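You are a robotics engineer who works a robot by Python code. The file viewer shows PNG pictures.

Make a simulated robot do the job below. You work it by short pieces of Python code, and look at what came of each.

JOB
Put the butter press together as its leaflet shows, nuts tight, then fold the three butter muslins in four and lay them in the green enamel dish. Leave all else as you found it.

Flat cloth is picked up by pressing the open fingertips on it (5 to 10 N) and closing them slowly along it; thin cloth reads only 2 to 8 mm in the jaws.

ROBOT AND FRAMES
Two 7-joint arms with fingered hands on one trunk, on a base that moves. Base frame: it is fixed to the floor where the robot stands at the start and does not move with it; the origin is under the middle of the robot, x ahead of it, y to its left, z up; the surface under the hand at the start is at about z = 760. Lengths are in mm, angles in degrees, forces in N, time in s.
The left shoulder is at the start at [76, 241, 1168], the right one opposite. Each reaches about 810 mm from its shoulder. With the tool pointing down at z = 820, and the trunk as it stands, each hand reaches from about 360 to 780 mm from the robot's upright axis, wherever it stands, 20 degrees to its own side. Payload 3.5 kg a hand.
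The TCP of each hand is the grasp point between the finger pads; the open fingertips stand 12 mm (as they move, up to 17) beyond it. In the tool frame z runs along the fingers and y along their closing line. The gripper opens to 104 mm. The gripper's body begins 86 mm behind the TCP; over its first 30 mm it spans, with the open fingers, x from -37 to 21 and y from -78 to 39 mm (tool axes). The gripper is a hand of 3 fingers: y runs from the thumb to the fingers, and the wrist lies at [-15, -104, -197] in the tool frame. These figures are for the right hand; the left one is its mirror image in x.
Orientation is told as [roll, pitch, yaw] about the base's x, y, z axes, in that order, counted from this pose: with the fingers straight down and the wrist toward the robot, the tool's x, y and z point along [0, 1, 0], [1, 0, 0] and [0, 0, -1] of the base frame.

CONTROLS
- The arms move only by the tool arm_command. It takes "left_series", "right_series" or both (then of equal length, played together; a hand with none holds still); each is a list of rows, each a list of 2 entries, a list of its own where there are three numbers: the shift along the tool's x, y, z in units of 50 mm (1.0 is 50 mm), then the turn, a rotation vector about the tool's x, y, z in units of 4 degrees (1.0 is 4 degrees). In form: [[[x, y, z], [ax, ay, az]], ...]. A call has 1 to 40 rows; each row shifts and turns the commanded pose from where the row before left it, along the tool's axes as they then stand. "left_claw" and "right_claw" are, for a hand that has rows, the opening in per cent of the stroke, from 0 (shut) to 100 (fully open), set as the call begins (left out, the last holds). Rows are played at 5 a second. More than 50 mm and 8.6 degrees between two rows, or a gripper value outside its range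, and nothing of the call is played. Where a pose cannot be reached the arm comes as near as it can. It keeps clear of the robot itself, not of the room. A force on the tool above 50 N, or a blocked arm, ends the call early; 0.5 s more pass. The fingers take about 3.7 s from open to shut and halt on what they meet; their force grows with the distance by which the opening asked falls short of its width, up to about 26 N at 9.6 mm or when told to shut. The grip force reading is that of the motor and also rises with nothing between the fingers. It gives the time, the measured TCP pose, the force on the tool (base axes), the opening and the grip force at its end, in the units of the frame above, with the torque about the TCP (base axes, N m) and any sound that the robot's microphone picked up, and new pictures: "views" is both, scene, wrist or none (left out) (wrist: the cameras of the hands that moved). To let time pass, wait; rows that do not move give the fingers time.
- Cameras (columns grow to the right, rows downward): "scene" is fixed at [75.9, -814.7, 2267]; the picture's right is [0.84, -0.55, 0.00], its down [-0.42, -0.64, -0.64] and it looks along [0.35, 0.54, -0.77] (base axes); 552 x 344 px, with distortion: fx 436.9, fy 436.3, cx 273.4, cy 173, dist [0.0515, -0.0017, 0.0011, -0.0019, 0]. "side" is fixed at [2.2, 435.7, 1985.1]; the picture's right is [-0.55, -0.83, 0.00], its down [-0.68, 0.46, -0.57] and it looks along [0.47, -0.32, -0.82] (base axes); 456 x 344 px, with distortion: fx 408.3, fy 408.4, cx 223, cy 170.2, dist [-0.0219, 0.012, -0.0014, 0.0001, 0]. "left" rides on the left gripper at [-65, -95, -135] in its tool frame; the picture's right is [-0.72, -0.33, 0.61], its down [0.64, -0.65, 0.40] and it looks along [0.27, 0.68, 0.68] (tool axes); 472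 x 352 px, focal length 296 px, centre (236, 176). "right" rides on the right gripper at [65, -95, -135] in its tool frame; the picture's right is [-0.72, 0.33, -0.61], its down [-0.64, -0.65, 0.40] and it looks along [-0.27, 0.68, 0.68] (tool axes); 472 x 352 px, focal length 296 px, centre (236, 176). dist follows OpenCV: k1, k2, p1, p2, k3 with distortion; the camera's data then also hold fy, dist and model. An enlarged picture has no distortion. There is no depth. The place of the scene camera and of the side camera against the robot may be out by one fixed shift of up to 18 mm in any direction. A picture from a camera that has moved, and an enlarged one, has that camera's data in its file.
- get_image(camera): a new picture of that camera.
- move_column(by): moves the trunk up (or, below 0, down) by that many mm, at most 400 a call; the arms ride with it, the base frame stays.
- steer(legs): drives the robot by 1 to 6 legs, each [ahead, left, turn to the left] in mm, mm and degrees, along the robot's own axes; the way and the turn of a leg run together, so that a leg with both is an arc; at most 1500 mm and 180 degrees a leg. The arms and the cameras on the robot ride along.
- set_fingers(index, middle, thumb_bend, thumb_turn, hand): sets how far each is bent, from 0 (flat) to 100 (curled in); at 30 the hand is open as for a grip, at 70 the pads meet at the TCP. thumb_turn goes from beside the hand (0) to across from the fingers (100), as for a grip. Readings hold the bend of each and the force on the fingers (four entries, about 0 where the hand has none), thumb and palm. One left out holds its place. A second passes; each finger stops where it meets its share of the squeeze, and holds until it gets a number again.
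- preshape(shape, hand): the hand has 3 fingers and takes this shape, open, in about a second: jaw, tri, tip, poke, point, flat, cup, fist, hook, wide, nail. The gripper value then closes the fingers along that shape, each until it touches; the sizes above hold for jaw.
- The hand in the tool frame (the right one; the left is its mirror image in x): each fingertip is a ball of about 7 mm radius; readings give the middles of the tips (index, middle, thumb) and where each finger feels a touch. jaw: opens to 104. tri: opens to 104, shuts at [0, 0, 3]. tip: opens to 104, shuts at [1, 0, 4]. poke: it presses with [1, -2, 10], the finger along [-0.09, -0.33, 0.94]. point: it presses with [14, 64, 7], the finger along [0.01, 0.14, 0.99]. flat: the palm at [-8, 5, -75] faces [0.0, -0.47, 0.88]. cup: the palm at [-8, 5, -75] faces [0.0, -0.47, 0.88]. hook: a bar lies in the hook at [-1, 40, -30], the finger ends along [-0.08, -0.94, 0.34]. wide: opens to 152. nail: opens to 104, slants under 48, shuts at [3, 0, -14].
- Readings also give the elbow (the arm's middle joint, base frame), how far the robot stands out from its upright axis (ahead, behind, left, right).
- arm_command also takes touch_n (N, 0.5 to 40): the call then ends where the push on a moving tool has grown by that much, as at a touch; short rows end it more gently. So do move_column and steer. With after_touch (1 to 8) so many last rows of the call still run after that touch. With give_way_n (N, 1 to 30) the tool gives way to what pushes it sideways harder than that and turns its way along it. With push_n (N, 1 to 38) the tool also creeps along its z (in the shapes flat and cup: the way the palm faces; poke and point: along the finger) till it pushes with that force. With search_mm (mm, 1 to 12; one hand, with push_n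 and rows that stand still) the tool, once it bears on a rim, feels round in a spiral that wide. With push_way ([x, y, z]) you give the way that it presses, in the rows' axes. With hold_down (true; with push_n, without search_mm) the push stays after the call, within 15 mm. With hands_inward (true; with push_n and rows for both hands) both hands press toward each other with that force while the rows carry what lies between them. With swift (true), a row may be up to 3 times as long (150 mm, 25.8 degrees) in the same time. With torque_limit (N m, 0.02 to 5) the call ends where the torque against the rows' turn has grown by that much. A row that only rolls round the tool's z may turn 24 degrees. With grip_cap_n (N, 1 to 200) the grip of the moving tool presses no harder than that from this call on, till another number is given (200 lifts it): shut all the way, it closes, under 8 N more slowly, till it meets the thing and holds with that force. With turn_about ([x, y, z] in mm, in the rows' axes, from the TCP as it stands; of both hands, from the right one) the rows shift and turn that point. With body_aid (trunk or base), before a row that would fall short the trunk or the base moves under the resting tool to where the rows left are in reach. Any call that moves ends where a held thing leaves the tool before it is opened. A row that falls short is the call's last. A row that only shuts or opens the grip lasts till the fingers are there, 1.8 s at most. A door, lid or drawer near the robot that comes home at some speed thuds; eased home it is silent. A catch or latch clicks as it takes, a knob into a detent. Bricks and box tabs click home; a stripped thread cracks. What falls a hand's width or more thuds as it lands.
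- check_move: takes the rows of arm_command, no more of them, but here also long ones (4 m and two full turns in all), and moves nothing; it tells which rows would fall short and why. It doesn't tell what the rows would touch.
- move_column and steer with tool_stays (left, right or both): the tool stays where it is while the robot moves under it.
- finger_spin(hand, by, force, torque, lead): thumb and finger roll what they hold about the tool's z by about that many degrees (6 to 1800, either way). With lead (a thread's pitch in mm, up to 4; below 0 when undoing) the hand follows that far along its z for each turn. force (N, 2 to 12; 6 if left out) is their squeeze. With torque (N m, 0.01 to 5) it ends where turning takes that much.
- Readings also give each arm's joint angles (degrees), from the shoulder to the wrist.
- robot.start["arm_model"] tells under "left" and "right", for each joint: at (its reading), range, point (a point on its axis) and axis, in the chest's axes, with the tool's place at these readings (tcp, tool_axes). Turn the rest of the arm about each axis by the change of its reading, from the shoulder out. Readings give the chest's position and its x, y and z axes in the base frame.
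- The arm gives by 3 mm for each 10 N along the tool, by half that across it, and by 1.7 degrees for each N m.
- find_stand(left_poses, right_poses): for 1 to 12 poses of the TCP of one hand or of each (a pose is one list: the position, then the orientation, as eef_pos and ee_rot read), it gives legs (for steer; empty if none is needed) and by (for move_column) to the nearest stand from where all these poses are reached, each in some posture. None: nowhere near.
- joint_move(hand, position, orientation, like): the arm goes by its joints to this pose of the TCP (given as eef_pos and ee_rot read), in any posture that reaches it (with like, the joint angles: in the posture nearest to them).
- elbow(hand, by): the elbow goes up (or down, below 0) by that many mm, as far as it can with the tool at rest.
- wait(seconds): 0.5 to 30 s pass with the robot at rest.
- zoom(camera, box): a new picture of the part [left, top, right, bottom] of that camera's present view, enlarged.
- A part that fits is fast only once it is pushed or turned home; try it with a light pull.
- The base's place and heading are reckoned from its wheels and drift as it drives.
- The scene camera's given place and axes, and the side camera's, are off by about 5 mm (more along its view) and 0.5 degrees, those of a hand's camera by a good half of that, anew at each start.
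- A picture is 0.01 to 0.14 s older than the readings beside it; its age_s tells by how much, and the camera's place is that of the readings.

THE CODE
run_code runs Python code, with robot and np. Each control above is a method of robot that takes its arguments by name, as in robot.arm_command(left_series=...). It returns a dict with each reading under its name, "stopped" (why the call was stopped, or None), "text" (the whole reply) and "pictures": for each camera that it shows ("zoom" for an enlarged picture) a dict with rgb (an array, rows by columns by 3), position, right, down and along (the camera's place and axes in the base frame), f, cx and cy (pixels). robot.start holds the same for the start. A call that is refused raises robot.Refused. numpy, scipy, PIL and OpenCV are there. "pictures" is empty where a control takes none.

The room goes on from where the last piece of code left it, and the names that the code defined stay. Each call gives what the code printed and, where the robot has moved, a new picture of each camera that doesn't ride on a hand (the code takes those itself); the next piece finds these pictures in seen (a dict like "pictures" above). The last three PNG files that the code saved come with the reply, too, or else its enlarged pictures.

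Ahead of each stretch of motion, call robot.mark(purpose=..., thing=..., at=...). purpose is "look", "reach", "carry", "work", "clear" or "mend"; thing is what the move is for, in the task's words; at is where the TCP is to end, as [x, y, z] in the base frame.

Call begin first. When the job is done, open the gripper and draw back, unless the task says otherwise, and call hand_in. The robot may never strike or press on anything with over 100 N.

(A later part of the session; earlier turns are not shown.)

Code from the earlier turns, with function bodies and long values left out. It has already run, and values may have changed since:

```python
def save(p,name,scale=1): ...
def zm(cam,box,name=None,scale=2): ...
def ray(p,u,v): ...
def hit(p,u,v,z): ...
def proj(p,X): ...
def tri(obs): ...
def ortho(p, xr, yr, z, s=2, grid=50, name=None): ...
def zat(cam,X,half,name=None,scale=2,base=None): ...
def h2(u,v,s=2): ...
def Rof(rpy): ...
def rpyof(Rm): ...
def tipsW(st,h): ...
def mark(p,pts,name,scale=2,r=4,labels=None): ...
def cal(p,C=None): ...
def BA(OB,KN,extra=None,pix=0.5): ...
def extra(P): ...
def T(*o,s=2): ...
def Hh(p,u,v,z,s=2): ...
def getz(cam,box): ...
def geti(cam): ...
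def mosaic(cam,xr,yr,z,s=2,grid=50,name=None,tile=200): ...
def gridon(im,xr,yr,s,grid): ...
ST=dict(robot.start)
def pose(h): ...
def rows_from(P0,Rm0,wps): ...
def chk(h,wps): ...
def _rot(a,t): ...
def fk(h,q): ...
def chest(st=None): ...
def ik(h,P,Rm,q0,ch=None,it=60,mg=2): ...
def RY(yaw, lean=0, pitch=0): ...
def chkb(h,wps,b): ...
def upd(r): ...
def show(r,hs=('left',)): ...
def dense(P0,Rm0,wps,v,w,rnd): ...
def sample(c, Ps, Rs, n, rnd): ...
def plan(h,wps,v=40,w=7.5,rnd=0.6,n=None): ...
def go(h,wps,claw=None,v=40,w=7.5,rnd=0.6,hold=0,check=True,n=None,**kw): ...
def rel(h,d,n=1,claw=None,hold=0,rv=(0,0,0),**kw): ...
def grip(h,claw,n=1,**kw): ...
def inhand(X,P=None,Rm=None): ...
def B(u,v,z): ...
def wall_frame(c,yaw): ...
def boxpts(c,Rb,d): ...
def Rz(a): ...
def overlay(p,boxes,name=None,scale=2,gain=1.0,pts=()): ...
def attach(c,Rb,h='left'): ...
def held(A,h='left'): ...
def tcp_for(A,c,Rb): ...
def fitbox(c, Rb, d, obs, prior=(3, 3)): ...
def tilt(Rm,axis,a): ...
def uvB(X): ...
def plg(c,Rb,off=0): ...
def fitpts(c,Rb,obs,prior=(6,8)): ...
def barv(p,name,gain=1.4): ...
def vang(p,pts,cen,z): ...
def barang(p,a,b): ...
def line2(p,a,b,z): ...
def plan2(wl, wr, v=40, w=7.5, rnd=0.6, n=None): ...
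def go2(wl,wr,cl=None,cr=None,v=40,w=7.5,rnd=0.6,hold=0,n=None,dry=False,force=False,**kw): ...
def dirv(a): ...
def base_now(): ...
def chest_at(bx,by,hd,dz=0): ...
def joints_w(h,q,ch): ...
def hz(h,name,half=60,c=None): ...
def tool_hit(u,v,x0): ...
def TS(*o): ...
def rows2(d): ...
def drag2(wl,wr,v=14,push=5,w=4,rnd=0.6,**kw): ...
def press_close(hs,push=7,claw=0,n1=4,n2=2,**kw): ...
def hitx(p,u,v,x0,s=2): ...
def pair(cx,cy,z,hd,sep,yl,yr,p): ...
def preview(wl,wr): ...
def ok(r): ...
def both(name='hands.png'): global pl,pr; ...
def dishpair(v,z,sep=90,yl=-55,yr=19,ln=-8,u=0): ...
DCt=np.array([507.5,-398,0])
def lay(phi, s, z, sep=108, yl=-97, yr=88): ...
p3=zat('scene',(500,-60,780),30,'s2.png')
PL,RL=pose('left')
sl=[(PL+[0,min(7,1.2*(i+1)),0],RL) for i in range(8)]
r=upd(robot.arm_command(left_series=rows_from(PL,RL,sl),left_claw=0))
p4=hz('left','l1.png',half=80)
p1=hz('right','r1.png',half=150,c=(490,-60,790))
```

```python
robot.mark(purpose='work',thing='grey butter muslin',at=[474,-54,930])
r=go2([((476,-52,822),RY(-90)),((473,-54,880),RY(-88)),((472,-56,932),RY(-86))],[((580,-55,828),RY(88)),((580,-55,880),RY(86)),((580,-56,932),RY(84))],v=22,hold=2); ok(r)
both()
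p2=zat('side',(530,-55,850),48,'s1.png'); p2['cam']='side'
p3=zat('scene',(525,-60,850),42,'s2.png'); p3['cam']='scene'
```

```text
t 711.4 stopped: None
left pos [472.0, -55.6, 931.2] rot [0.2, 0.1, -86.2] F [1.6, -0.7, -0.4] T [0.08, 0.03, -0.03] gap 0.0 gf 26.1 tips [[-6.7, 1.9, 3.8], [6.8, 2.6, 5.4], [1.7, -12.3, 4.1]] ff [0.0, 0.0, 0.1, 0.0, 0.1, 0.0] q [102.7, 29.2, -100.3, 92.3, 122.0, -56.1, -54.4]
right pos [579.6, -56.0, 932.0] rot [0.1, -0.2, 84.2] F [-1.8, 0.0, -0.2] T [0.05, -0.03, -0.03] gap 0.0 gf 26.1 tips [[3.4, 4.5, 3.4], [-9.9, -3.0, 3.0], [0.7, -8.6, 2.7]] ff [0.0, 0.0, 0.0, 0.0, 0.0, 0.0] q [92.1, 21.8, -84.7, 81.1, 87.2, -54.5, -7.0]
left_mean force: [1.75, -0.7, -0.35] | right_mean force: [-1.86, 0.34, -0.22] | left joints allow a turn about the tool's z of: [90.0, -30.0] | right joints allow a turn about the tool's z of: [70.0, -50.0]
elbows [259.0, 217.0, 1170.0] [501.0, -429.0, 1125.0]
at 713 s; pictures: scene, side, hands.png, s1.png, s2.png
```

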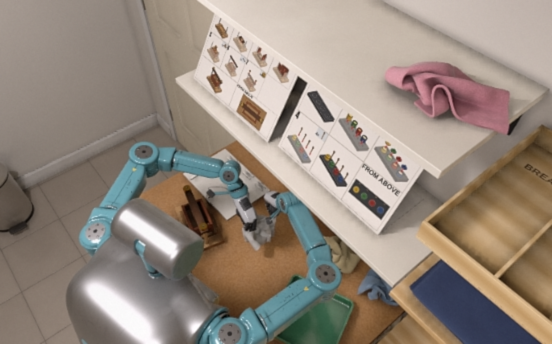

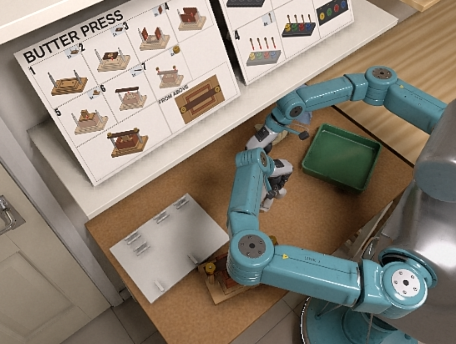

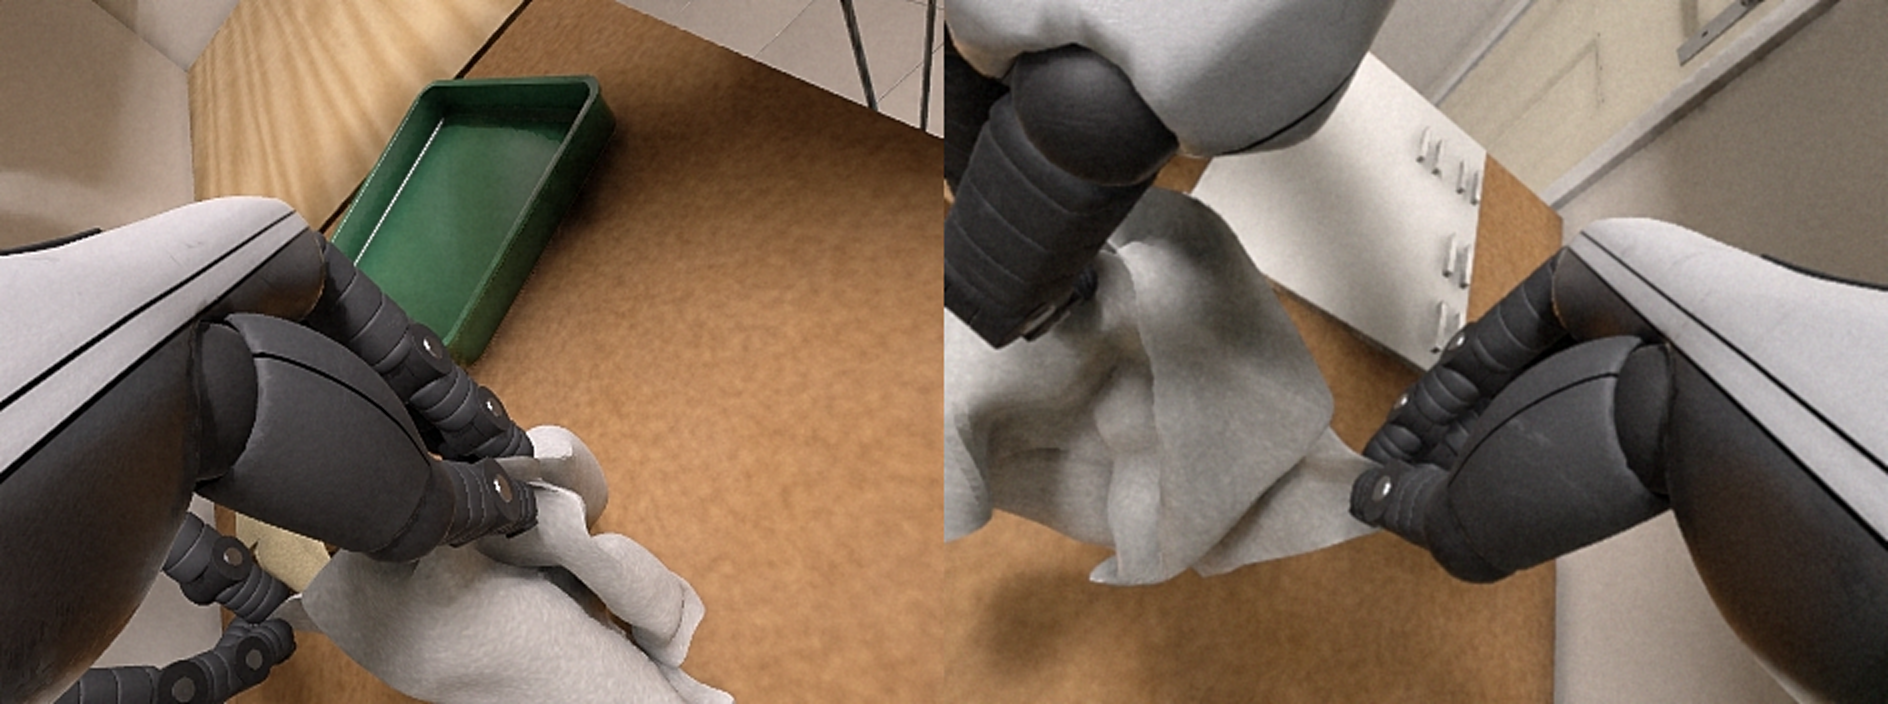

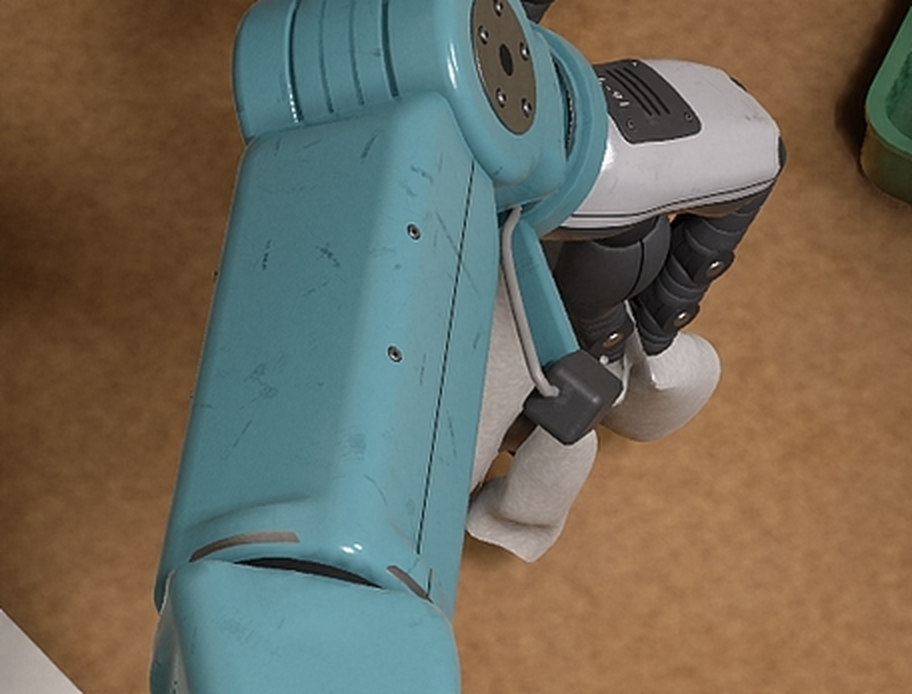

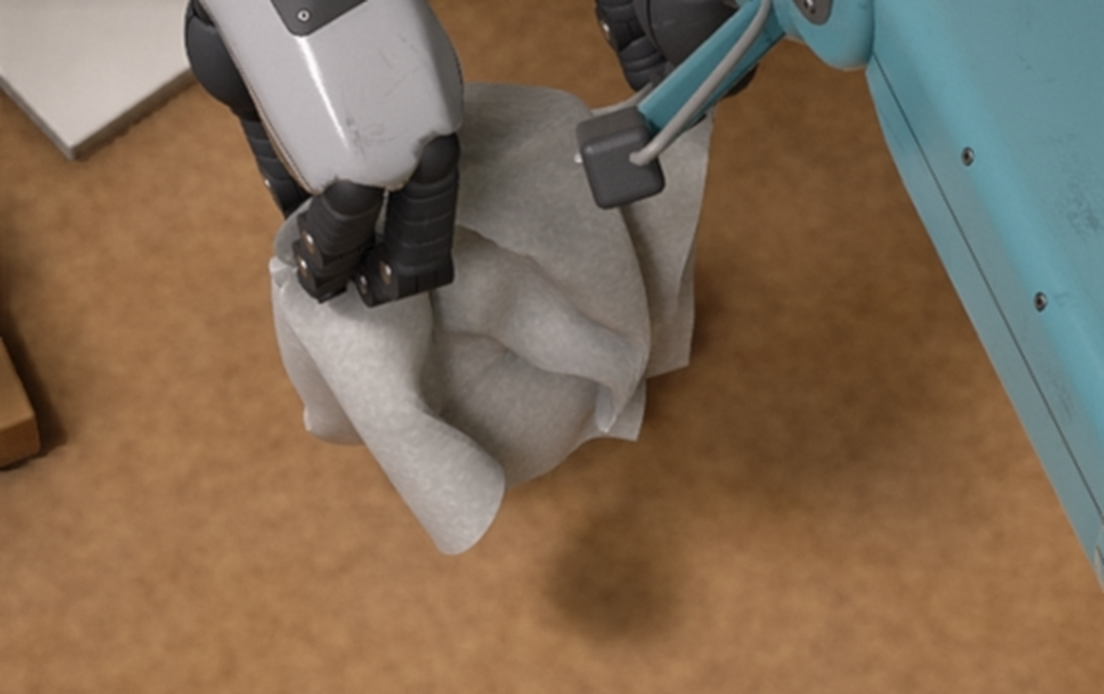

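```python
print('right tube end',TS((p3,455,553),(p2,718,365)),TS((p3,503,480),(p2,690,333)),TS((p3,455,553),(p2,700,405)))
print('left tube end',TS((p3,307,428),(p2,530,560)))
pr=geti('right'); pr['cam']='right'
print('corners',TS((p3,689,366),(pr,1200-944,575)),TS((p3,637,440),(pr,1200-944,575)),TS((p3,607,432),(pr,1090-944,578)))
for z in (790,810,830): print(z,Hh(p3,689,366,z),Hh(p3,637,440,z))
```

```text
right tube end (array([ 476.7, -109. ,  847.7]), array([3., 3.])) (array([ 492.2, -103.7,  858.8]), array([1.4, 1.4])) (array([ 477.8, -101.8,  831.2]), array([0.3, 0.3]))
left tube end (array([472.8, -28.3, 800.8]), array([0.5, 0.5]))
corners (array([580.7, -64.3, 785.6]), array([0.7, 0.7])) (array([590.6, -39.5, 705.9]), array([10.3, 10.3])) (array([533.7, -94.4, 834.7]), array([0.2, 0.2]))
790 [580.4 -73.2 790. ] [554.  -85.7 790. ]
810 [573.7 -83.2 810. ] [547.6 -95.5 810. ]
830 [567.  -93.3 830. ] [ 541.3 -105.4  830. ]
at 713 s; pictures: none, as the robot has not moved
```

```python
def lay(phi,s,z,sep=106,yl=-86,yr=82,v=0):
    c=DCt+dirv(phi-90)*s+dirv(phi)*v+[0,0,z]
    return (c-dirv(phi)*sep/2,RY(yl+phi)),(c+dirv(phi)*sep/2,RY(yr+phi))
H1=lay(18,-255,932,v=10)
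print(H1[0][0],H1[1][0])
go2([H1[0]],[H1[1]],v=30,dry=True)
for hd in (-2,-5):
    ch=chest_at(44,-247,hd); ql,qr=ST['left_joint angles'],ST['right_joint angles']
    for s,z in ((-255,932),(-190,875),(-110,865),(-30,845),(25,812),(62,785)):
        a,b=lay(18,s,z)
        ql,e1,r1,el=ik('left',*a,ql,ch); qr,e2,r2,er=ik('right',*b,qr,ch); print(hd,s,round(e1),round(e2),ql.round(0),qr.round(0),el.round(0),er.round(0))
```

```text
[ 387.8 -168.8  932. ] [ 488.6 -136.   932. ]
ok 8 rows
-2 -255 5 0 [ 118.   49. -118.  142.   66.  -40.   36.] [ 91.   5. -84.  83.  98. -61. -29.] [ 345.  194. 1216.] [ 411. -500. 1116.]
-2 -190 0 0 [ 106.   34. -117.  133.   47.  -42.   51.] [ 84.  14. -86.  84.  98. -59. -39.] [ 398.  128. 1175.] [ 400. -547. 1084.]
-2 -110 0 0 [ 103.   19. -113.  118.   51.  -41.   53.] [ 83.  24. -84.  84. 102. -62. -50.] [ 425.   51. 1165.] [ 384. -597. 1080.]
-2 -30 0 0 [ 100.    4. -113.  100.   57.  -38.   49.] [ 80.  31. -82.  78. 107. -66. -63.] [ 431.  -25. 1149.] [ 367. -630. 1074.]
-2 25 0 0 [  95.   -6. -114.   82.   62.  -34.   42.] [ 77.  32. -80.  69. 109. -68. -76.] [ 421.  -81. 1124.] [ 358. -638. 1062.]
-2 62 0 0 [  90.  -15. -116.   67.   69.  -31.   33.] [ 75.  32. -80.  60. 111. -70. -85.] [ 404. -121. 1100.] [ 356. -634. 1052.]
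-5 -255 11 0 [ 116.   54. -115.  142.   70.  -42.   31.] [ 90.   1. -84.  78.  99. -62. -32.] [ 354.  196. 1203.] [ 398. -495. 1116.]
-5 -190 0 0 [ 103.   39. -114.  135.   46.  -45.   51.] [ 84.   9. -85.  80.  99. -60. -42.] [ 406.  132. 1162.] [ 388. -541. 1084.]
-5 -110 0 0 [ 100.   23. -111.  121.   49.  -45.   53.] [ 83.  19. -83.  80. 103. -63. -52.] [ 436.   55. 1153.] [ 375. -589. 1079.]
-5 -30 0 0 [  97.    9. -110.  103.   54.  -42.   50.] [ 81.  25. -81.  74. 107. -67. -65.] [ 443.  -21. 1138.] [ 360. -621. 1072.]
-5 25 0 0 [  93.   -2. -111.   86.   58.  -38.   44.] [ 78.  27. -80.  64. 109. -70. -77.] [ 434.  -76. 1114.] [ 352. -628. 1060.]
-5 62 0 0 [  89.  -10. -113.   72.   63.  -34.   37.] [ 76.  26. -80.  54. 111. -72. -87.] [ 419. -116. 1094.] [ 351. -622. 1051.]
at 713 s; pictures: scene, side
```

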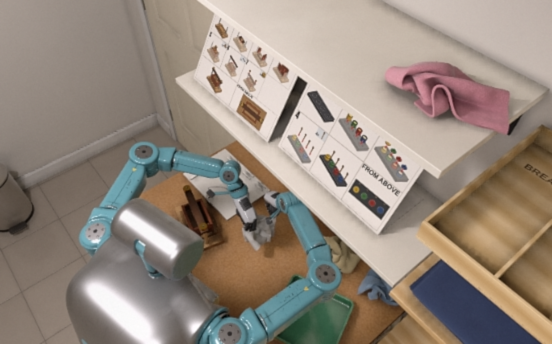

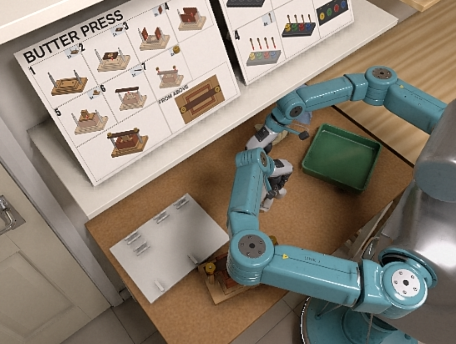

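```python
robot.mark(purpose='carry',thing='grey butter muslin',at=[405,-252,866])
W=[((452,-85,930),RY(-80)),None]
W=[(((450,-88,930),RY(-79)),((555,-73,930),RY(88))), lay(16,-268,905,v=38), lay(18,-215,878,v=14), lay(18,-165,866,v=4)]
r=go2([w[0] for w in W],[w[1] for w in W],v=24); ok(r)
both()
p2=zat('side',(460,-220,810),48,'s1.png'); p2['cam']='side'
p3=zat('scene',(460,-210,810),42,'s2.png'); p3['cam']='scene'
```

```text
t 715.8 stopped: None
left pos [410.0, -257.3, 866.2] rot [-0.2, 0.1, -68.0] F [0.3, 0.2, -0.3] T [0.03, -0.04, 0.0] gap 0.0 gf 26.1 tips [[-6.7, 1.9, 3.8], [6.8, 2.6, 5.4], [1.7, -12.3, 4.1]] ff [0.0, 0.0, 0.0, 0.0, 0.0, 0.0] q [106.2, 1.4, -114.9, 106.1, 71.3, -29.8, 29.1]
right pos [510.2, -223.1, 865.8] rot [-0.1, 0.2, 99.7] F [-0.8, 0.5, 0.2] T [-0.09, 0.0, 0.0] gap 0.0 gf 25.7 tips [[3.4, 4.5, 3.4], [-9.9, -3.0, 3.0], [0.7, -8.6, 2.7]] ff [0.1, 0.1, 0.0, 0.0, 0.0, 0.1] q [81.0, 52.5, -85.6, 111.1, 92.1, -50.7, -27.8]
left joints allow a turn about the tool's z of: [0.0, -110.0] | right joints allow a turn about the tool's z of: [70.0, -160.0]
elbows [329.0, 91.0, 1184.0] [459.0, -588.0, 1097.0]
at 716 s; pictures: scene, side, hands.png, s1.png, s2.png
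```

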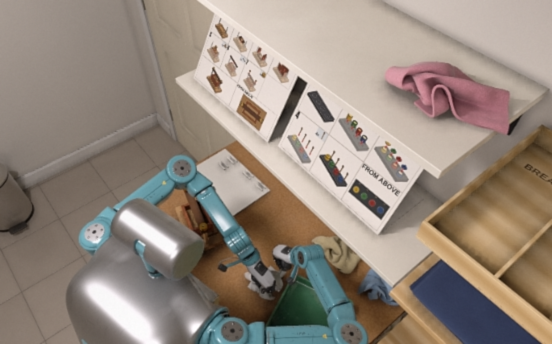

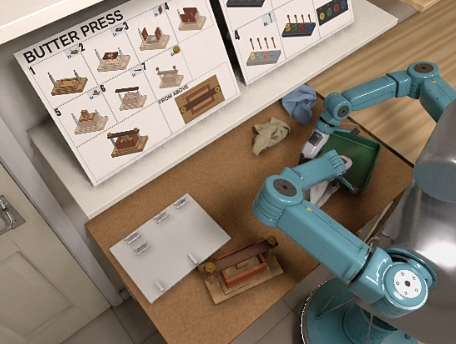

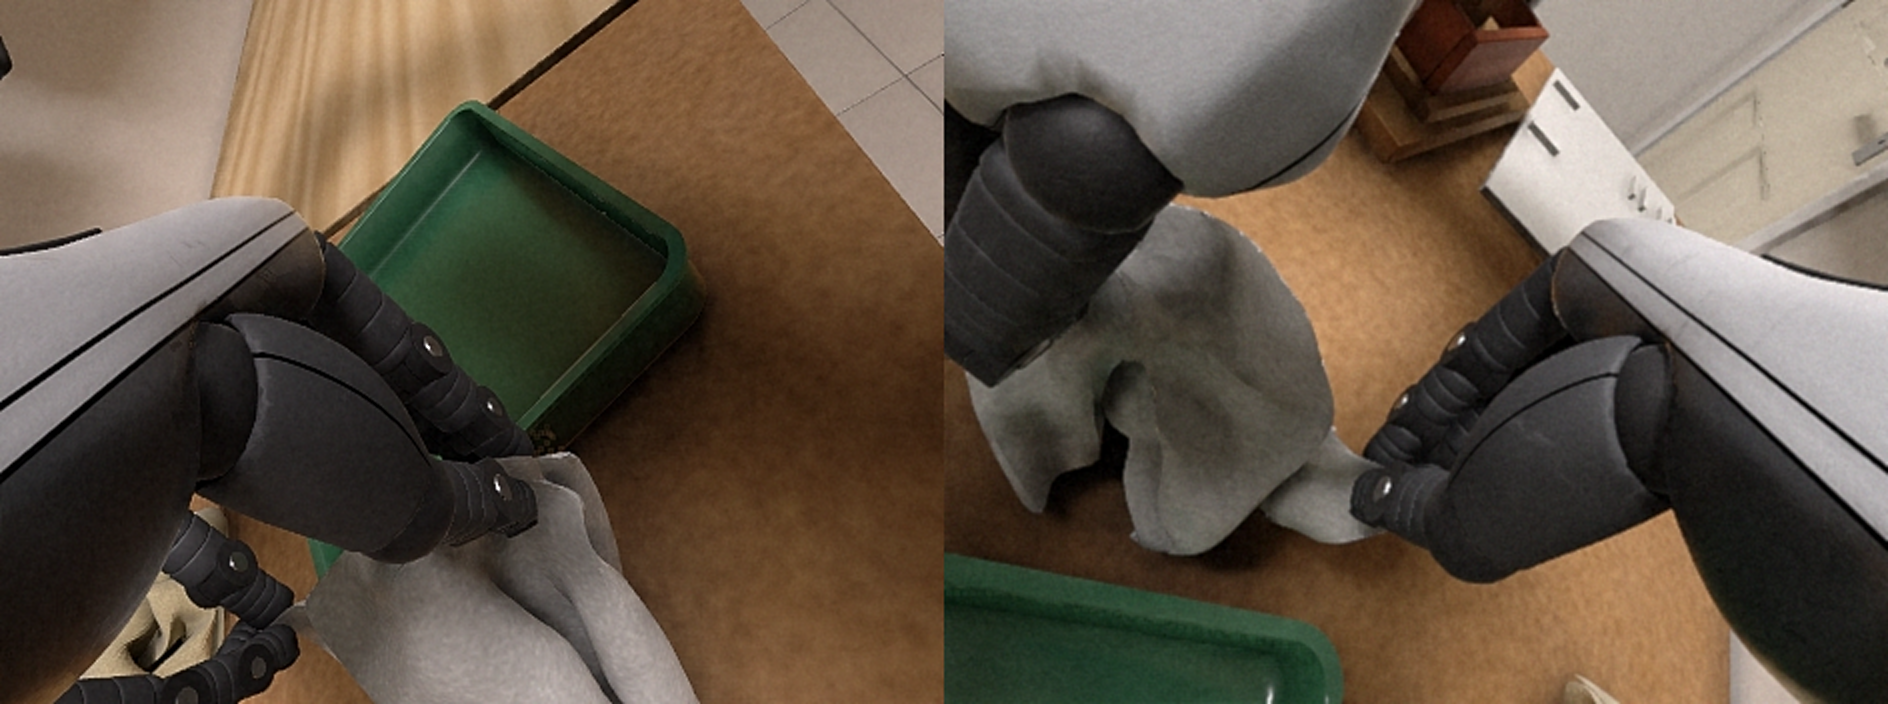

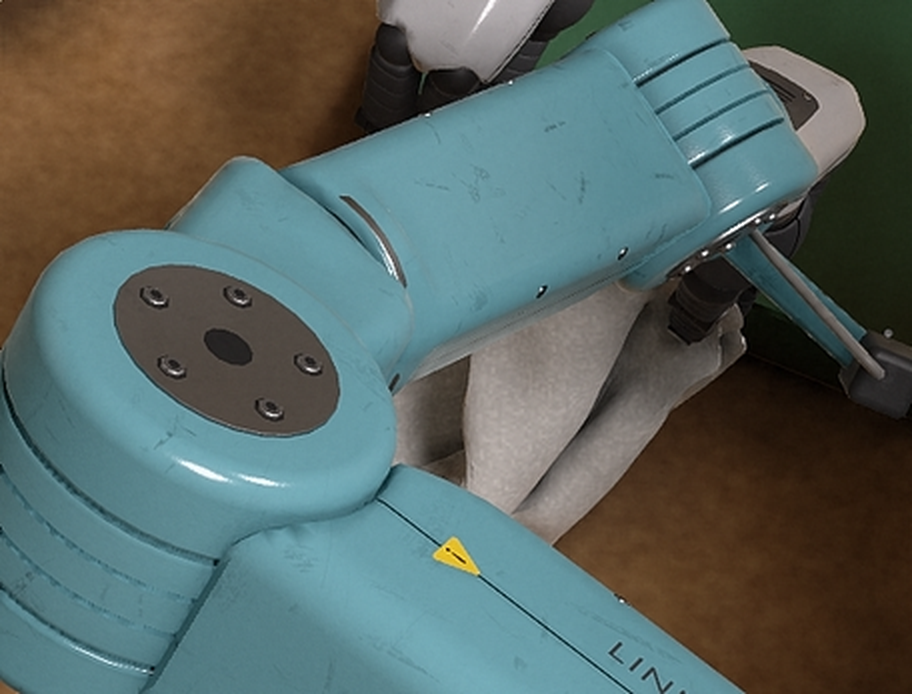

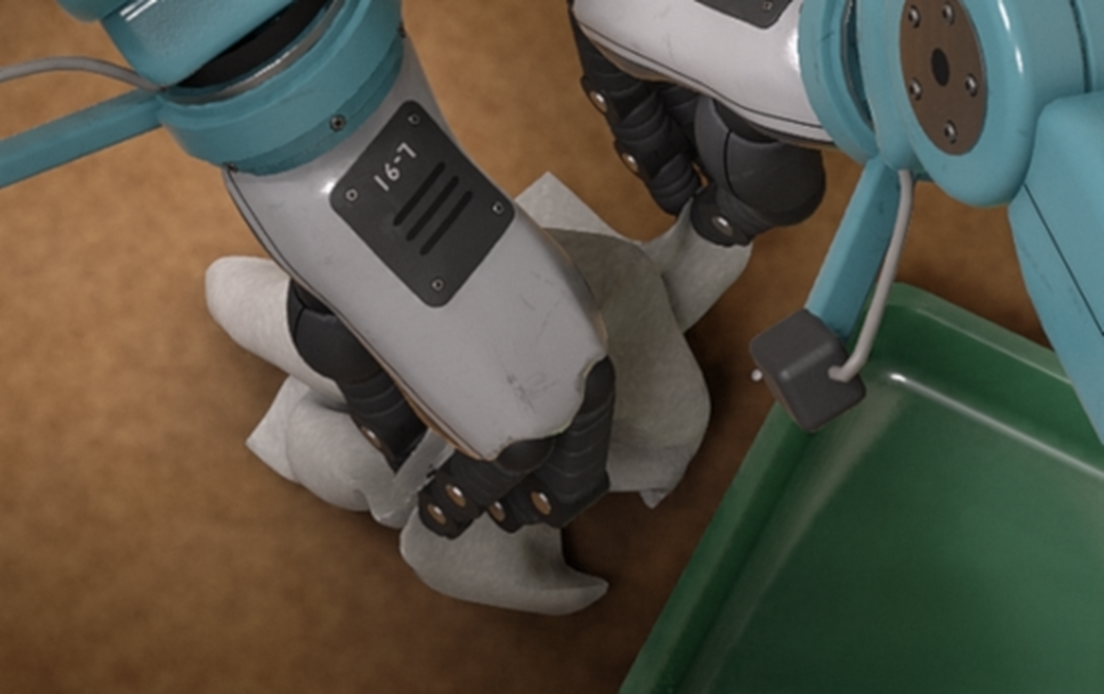

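```python
import inspect
p1=zat('scene',[480,-320,800],70,'a.png'); p2=zat('side',[480,-320,800],70,'b.png'); both()
print(pose('left')[0],pose('right')[0], base_now() if callable(base_now) else base_now)
```

```text
[ 410.  -257.3  866.2] [ 510.2 -223.1  865.8] [  47.5 -242.9   19.6]
at 716 s; pictures: a.png, b.png, hands.png
```

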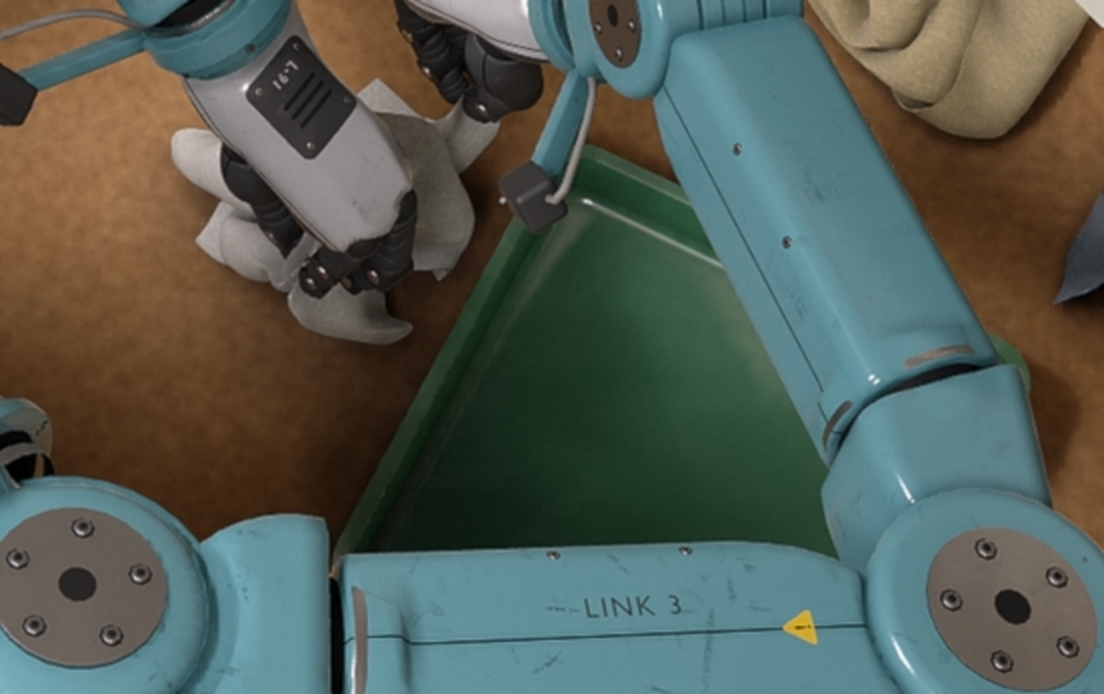

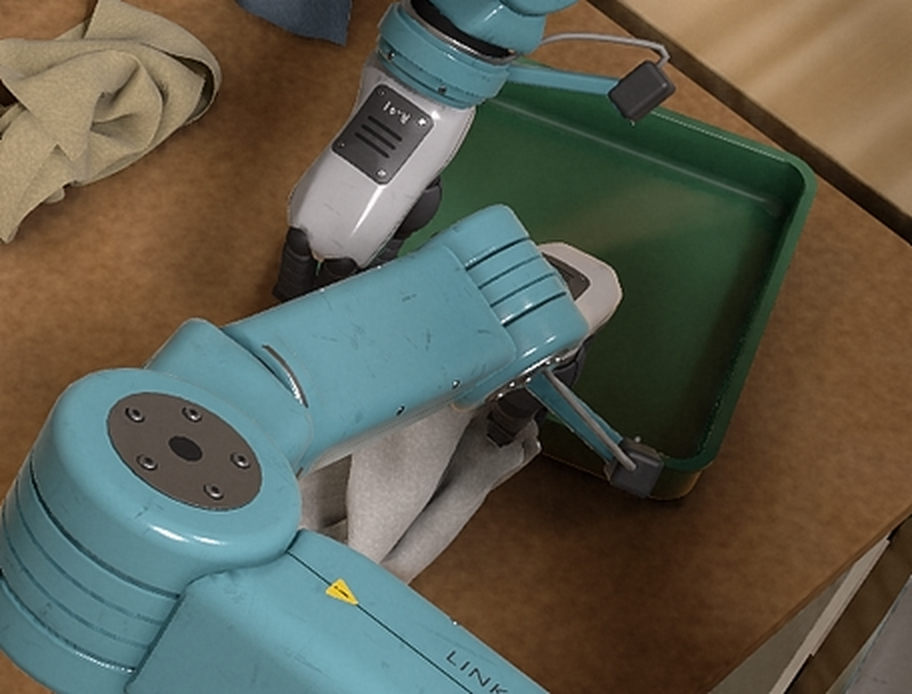

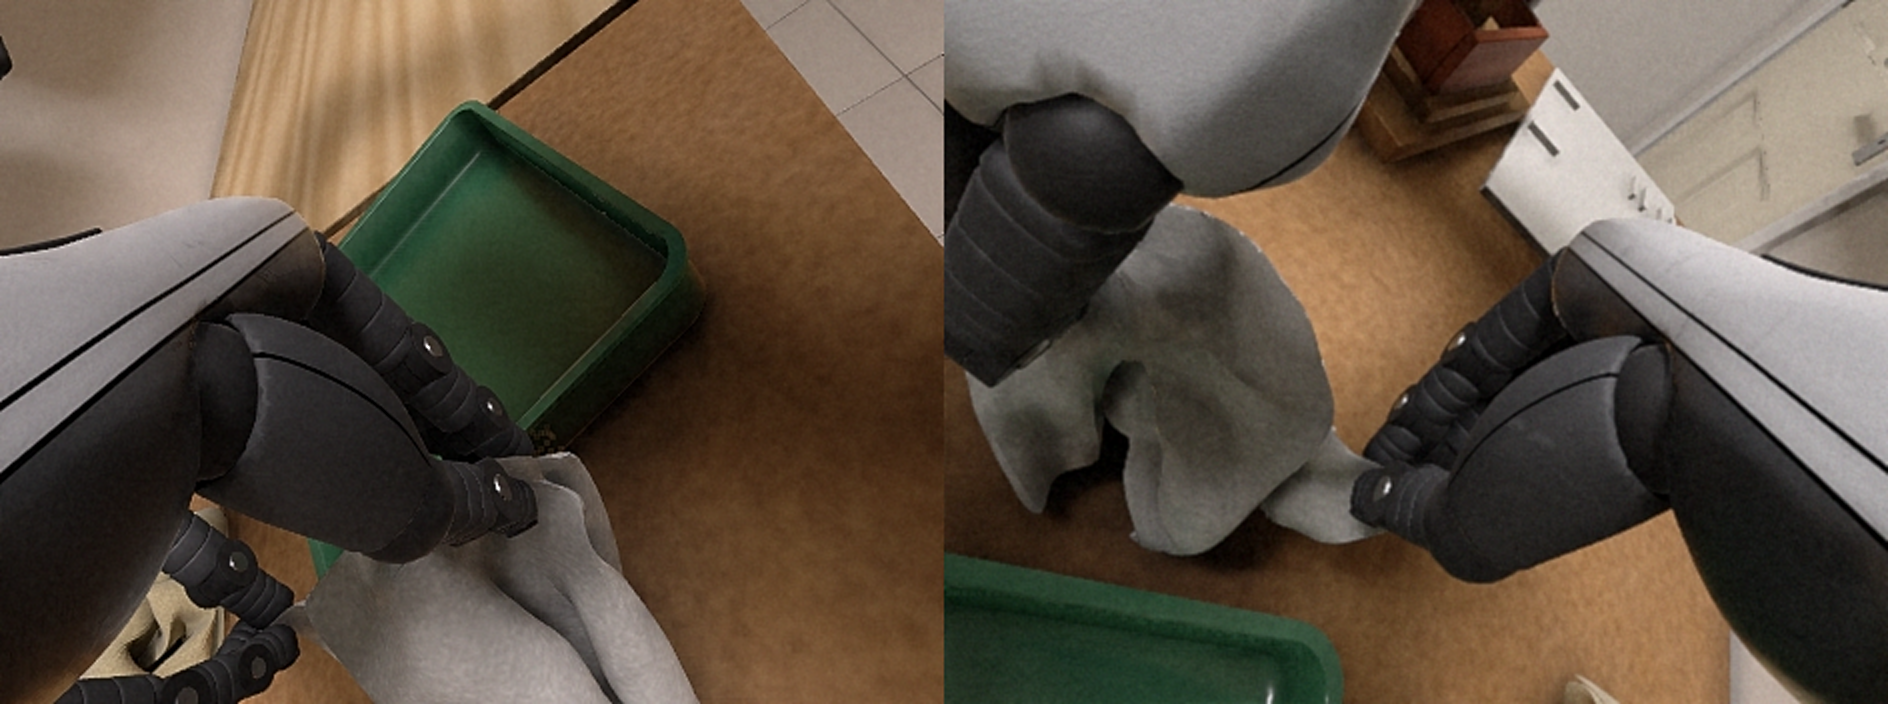

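```python
robot.mark(purpose='carry',thing='grey butter muslin',at=[480,-470,782])
r=upd(robot.steer(legs=[[0,0,-23]],tool_stays='both')); print(r['text'][:1500]); print(base_now())
both()
```

```text
t: 720.1
left_eef_pos: [410.0, -256.4, 865.9]
left_ee_rot: [-0.2, 0.1, -67.6]
left_ft_force: [0.7, -0.3, 0.2]
left_ft_torque: [0.14, -0.01, -0.01]
left_finger_gap: 0.0
left_finger_force: 26.1
left_shape: jaw
left_bend: [70.0, 71.0, 70.0, 100.0]
left_finger forces: [0.0, 0.0, 0.0, 0.0, 0.1, 0.0]
left_fingertips: [[-6.7, 1.9, 3.8], [6.8, 2.6, 5.4], [1.7, -12.3, 4.1]]
left_joint angles: [103.0, 30.4, -115.5, 129.0, 46.0, -42.8, 54.1]
left_elbow: [419.0, 104.0, 1165.0]
right_eef_pos: [510.5, -223.1, 865.9]
right_ee_rot: [0.1, 0.1, 99.8]
right_ft_force: [0.0, 0.1, 0.5]
right_ft_torque: [-0.08, 0.08, 0.03]
right_finger_gap: 0.0
right_finger_force: 26.3
right_shape: jaw
right_bend: [71.0, 72.0, 67.0, 100.0]
right_finger forces: [0.1, 0.0, 0.1, 0.0, 0.1, 0.0]
right_fingertips: [[3.4, 4.5, 3.4], [-9.9, -3.0, 3.0], [0.7, -8.6, 2.7]]
right_joint angles: [83.6, 15.4, -85.9, 82.4, 99.5, -59.2, -43.7]
right_elbow: [394.0, -559.0, 1081.0]
trunk travel left (down, up): [-258.0, 496.0]
robot x, y, heading: [46.9, -248.7, -3.5]
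stands out: [560.0, 240.0, 440.0, 360.0]
chest position: [104.3, -248.3, 1163.9]
chest axes: [[0.9848, -0.0582, -0.1637], [0.059, 0.9983, 0.0001], [0.1634, -0.0097, 0.9865]]
[  46.9 -248.7   -3.5]
at 720 s; pictures: scene, side, hands.png
```

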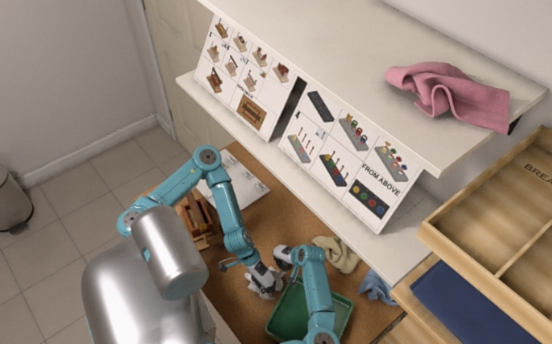

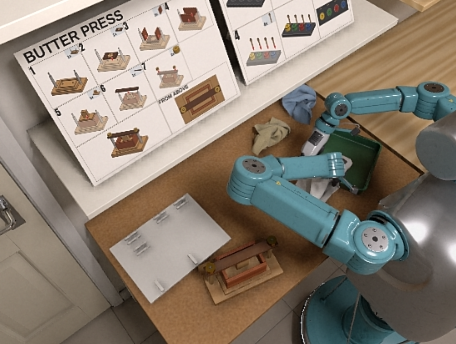

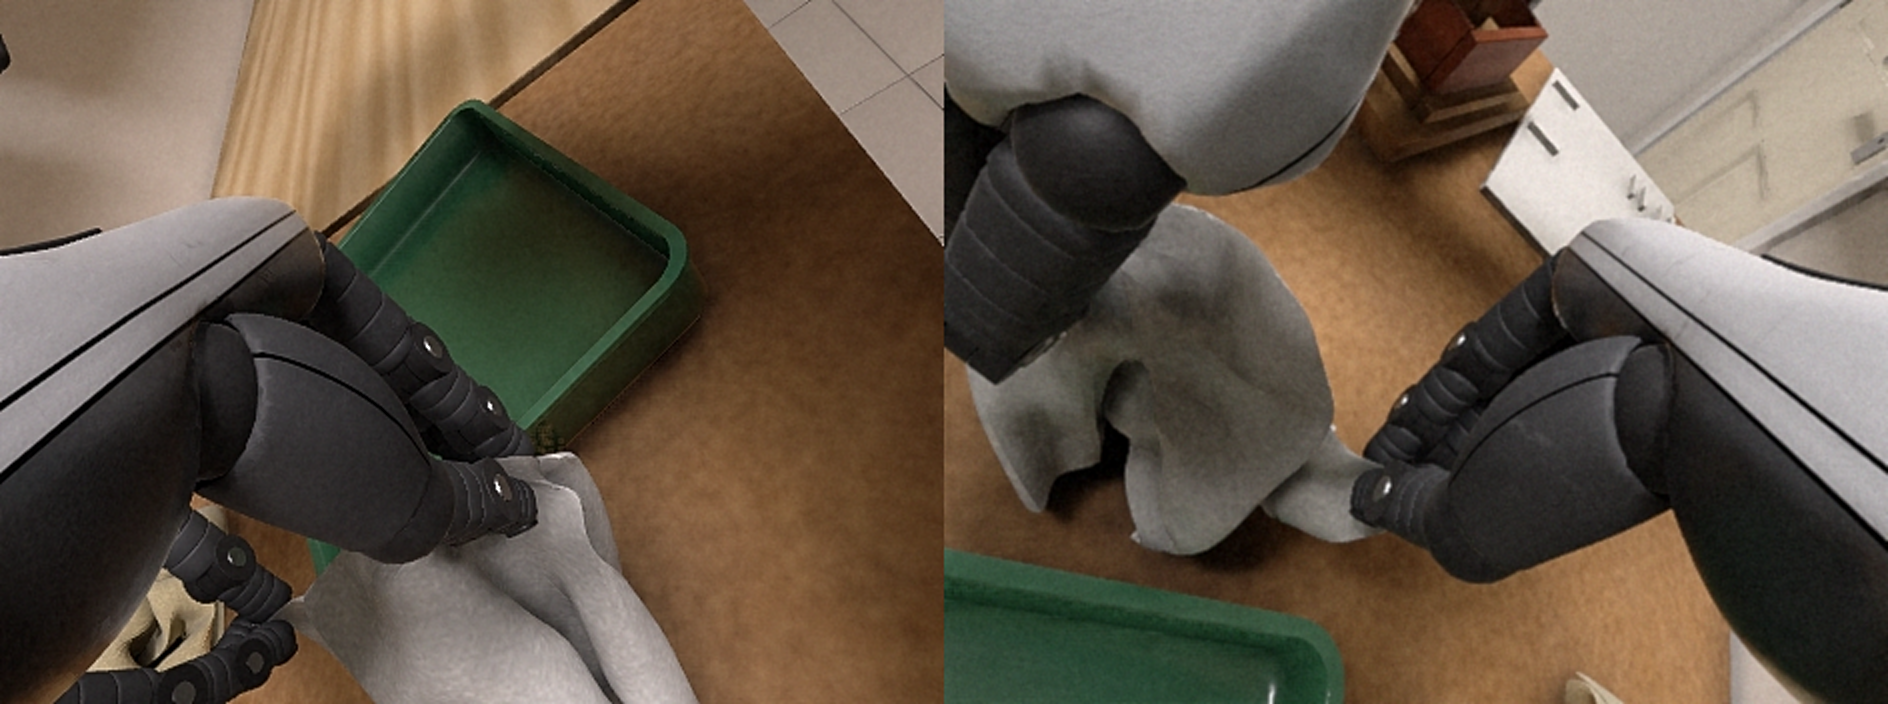

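```python
W=[lay(18,-110,865),lay(18,-30,845),lay(18,15,822)]
r=go2([w[0] for w in W],[w[1] for w in W],v=14)
p1=zat('scene',[480,-380,800],60,'a.png'); p2=zat('side',[480,-380,800],60,'b.png'); both()
```

```text
t 723.8 stopped: None
left pos [461.8, -428.8, 821.7] rot [-0.1, 0.0, -68.1] F [0.4, 0.3, 0.3] T [0.04, -0.03, -0.01] gap 0.0 gf 26.0 tips [[-6.7, 1.9, 3.8], [6.8, 2.6, 5.4], [1.7, -12.3, 4.1]] ff [0.1, 0.0, 0.0, 0.0, 0.0, 0.0] q [93.1, -1.9, -110.0, 87.9, 58.2, -39.2, 43.0]
right pos [562.7, -396.2, 822.0] rot [0.1, 0.1, 99.8] F [-0.8, 0.0, 0.9] T [-0.08, 0.0, 0.0] gap 0.0 gf 25.9 tips [[3.4, 4.5, 3.4], [-9.9, -3.0, 3.0], [0.7, -8.6, 2.7]] ff [0.0, 0.1, 0.0, 0.0, 0.1, 0.0] q [77.6, 31.1, -79.6, 71.2, 108.0, -68.8, -72.7]
left joints allow a turn about the tool's z of: [10.0, -80.0] | right joints allow a turn about the tool's z of: [70.0, -70.0]
elbows [433.0, -64.0, 1117.0] [357.0, -636.0, 1063.0]
at 724 s; pictures: scene, side, a.png, b.png, hands.png
```

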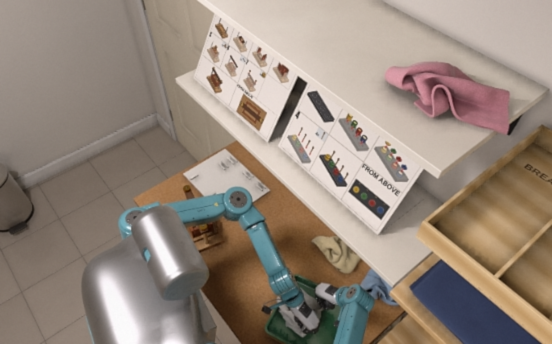

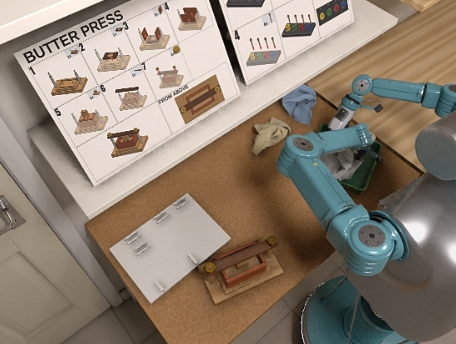

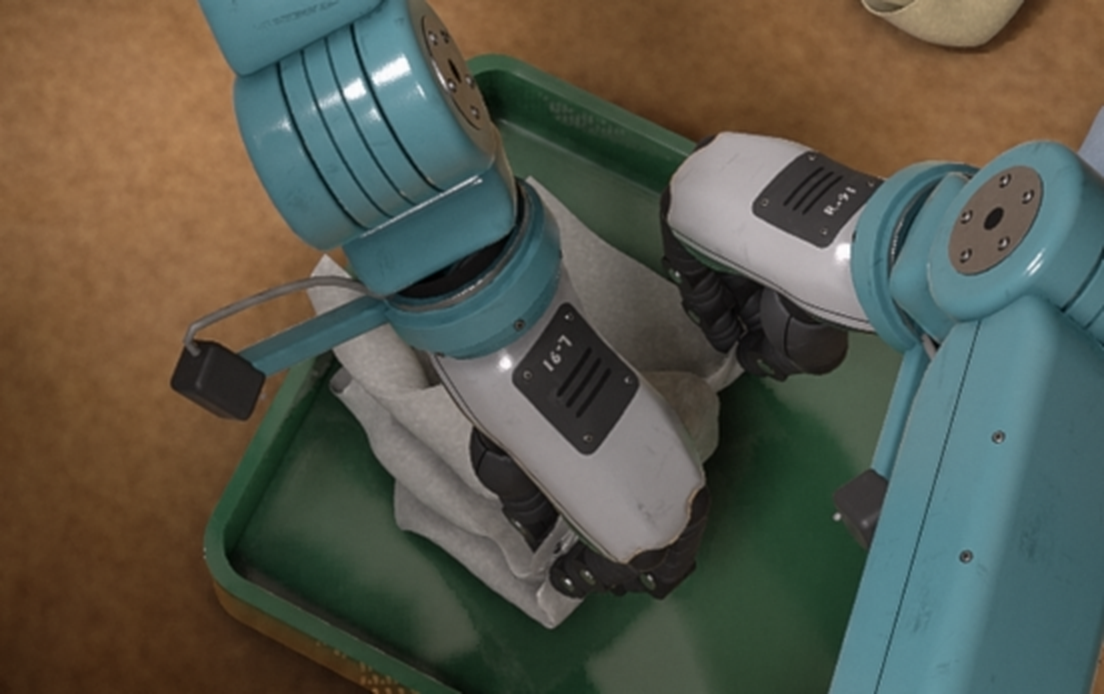

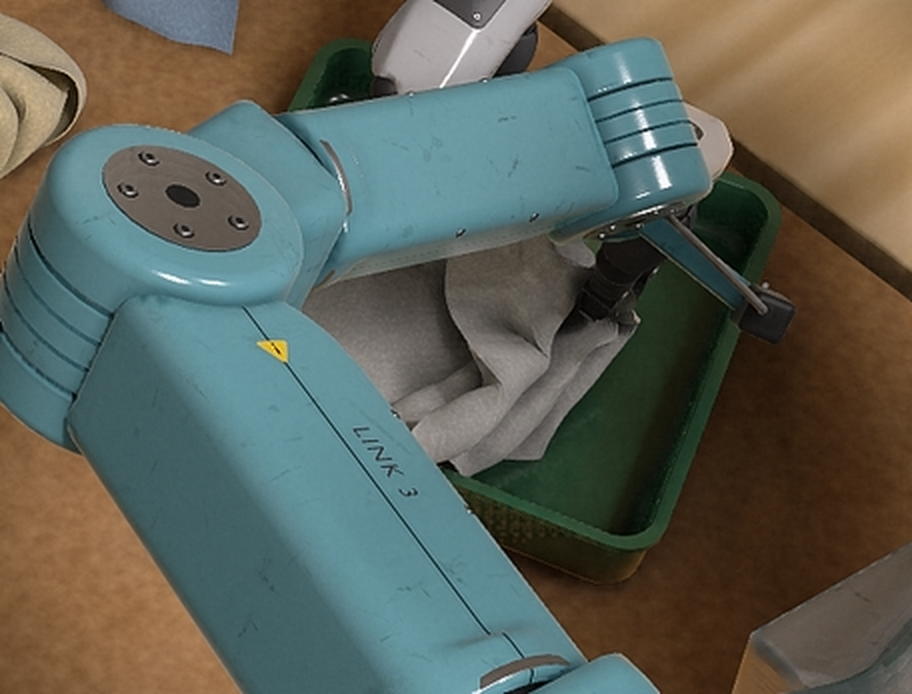

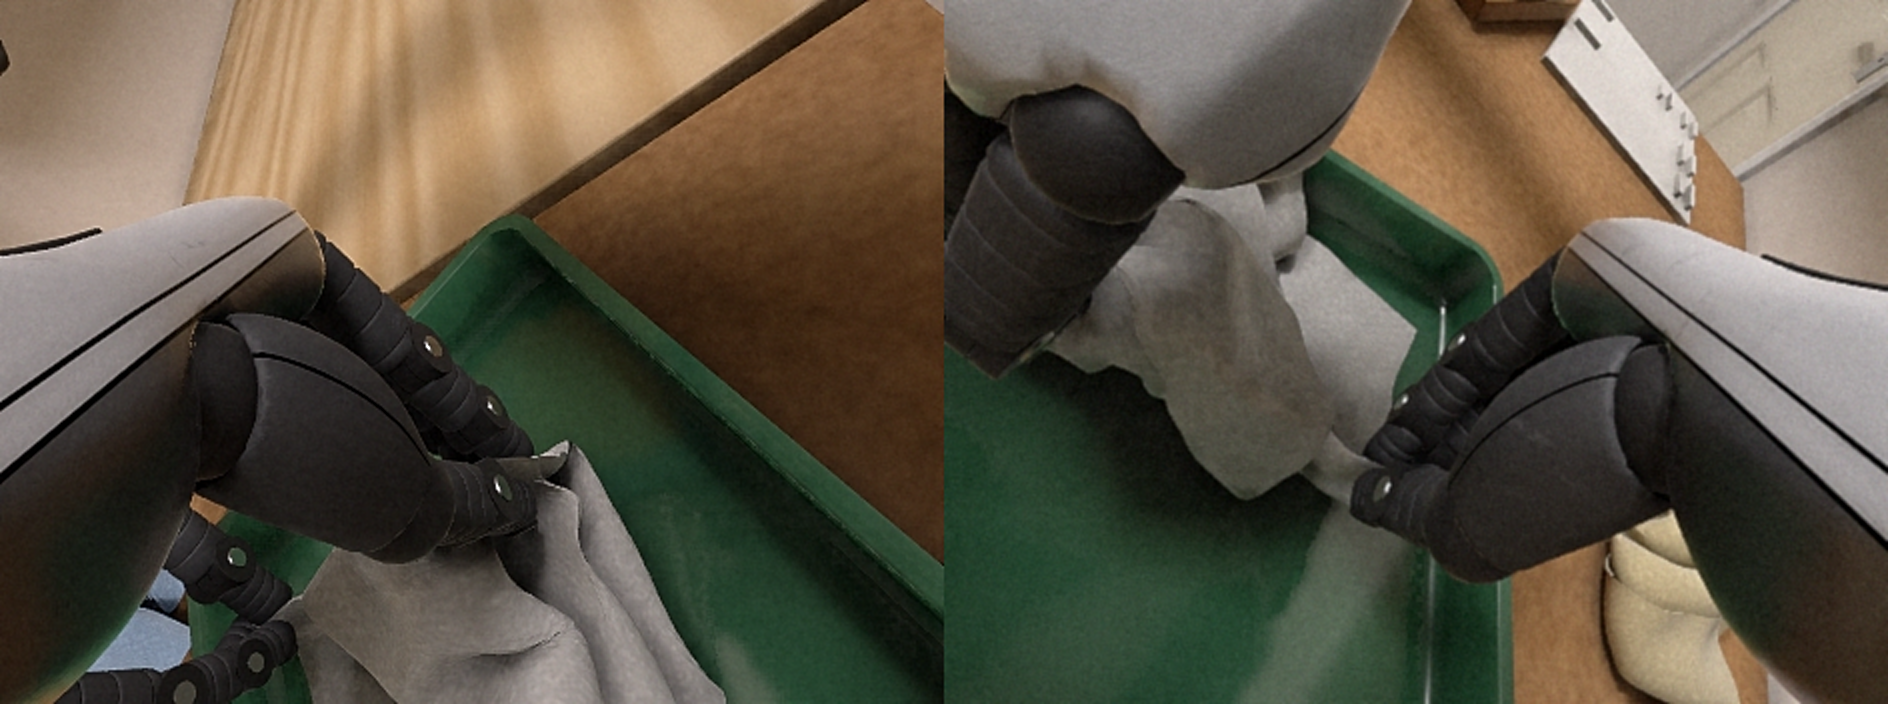

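```python
pa=getz('right',[60,70,260,270]); pa['cam']='right'; save(pa,'a.png',2)
pb=zat('side',[490,-370,800],36,'b.png'); pb['cam']='side'
pc=getz('left',[130,200,380,352]); pc['cam']='left'; save(pc,'c.png',2)
```

```text
at 724 s; pictures: a.png, b.png, c.png
```

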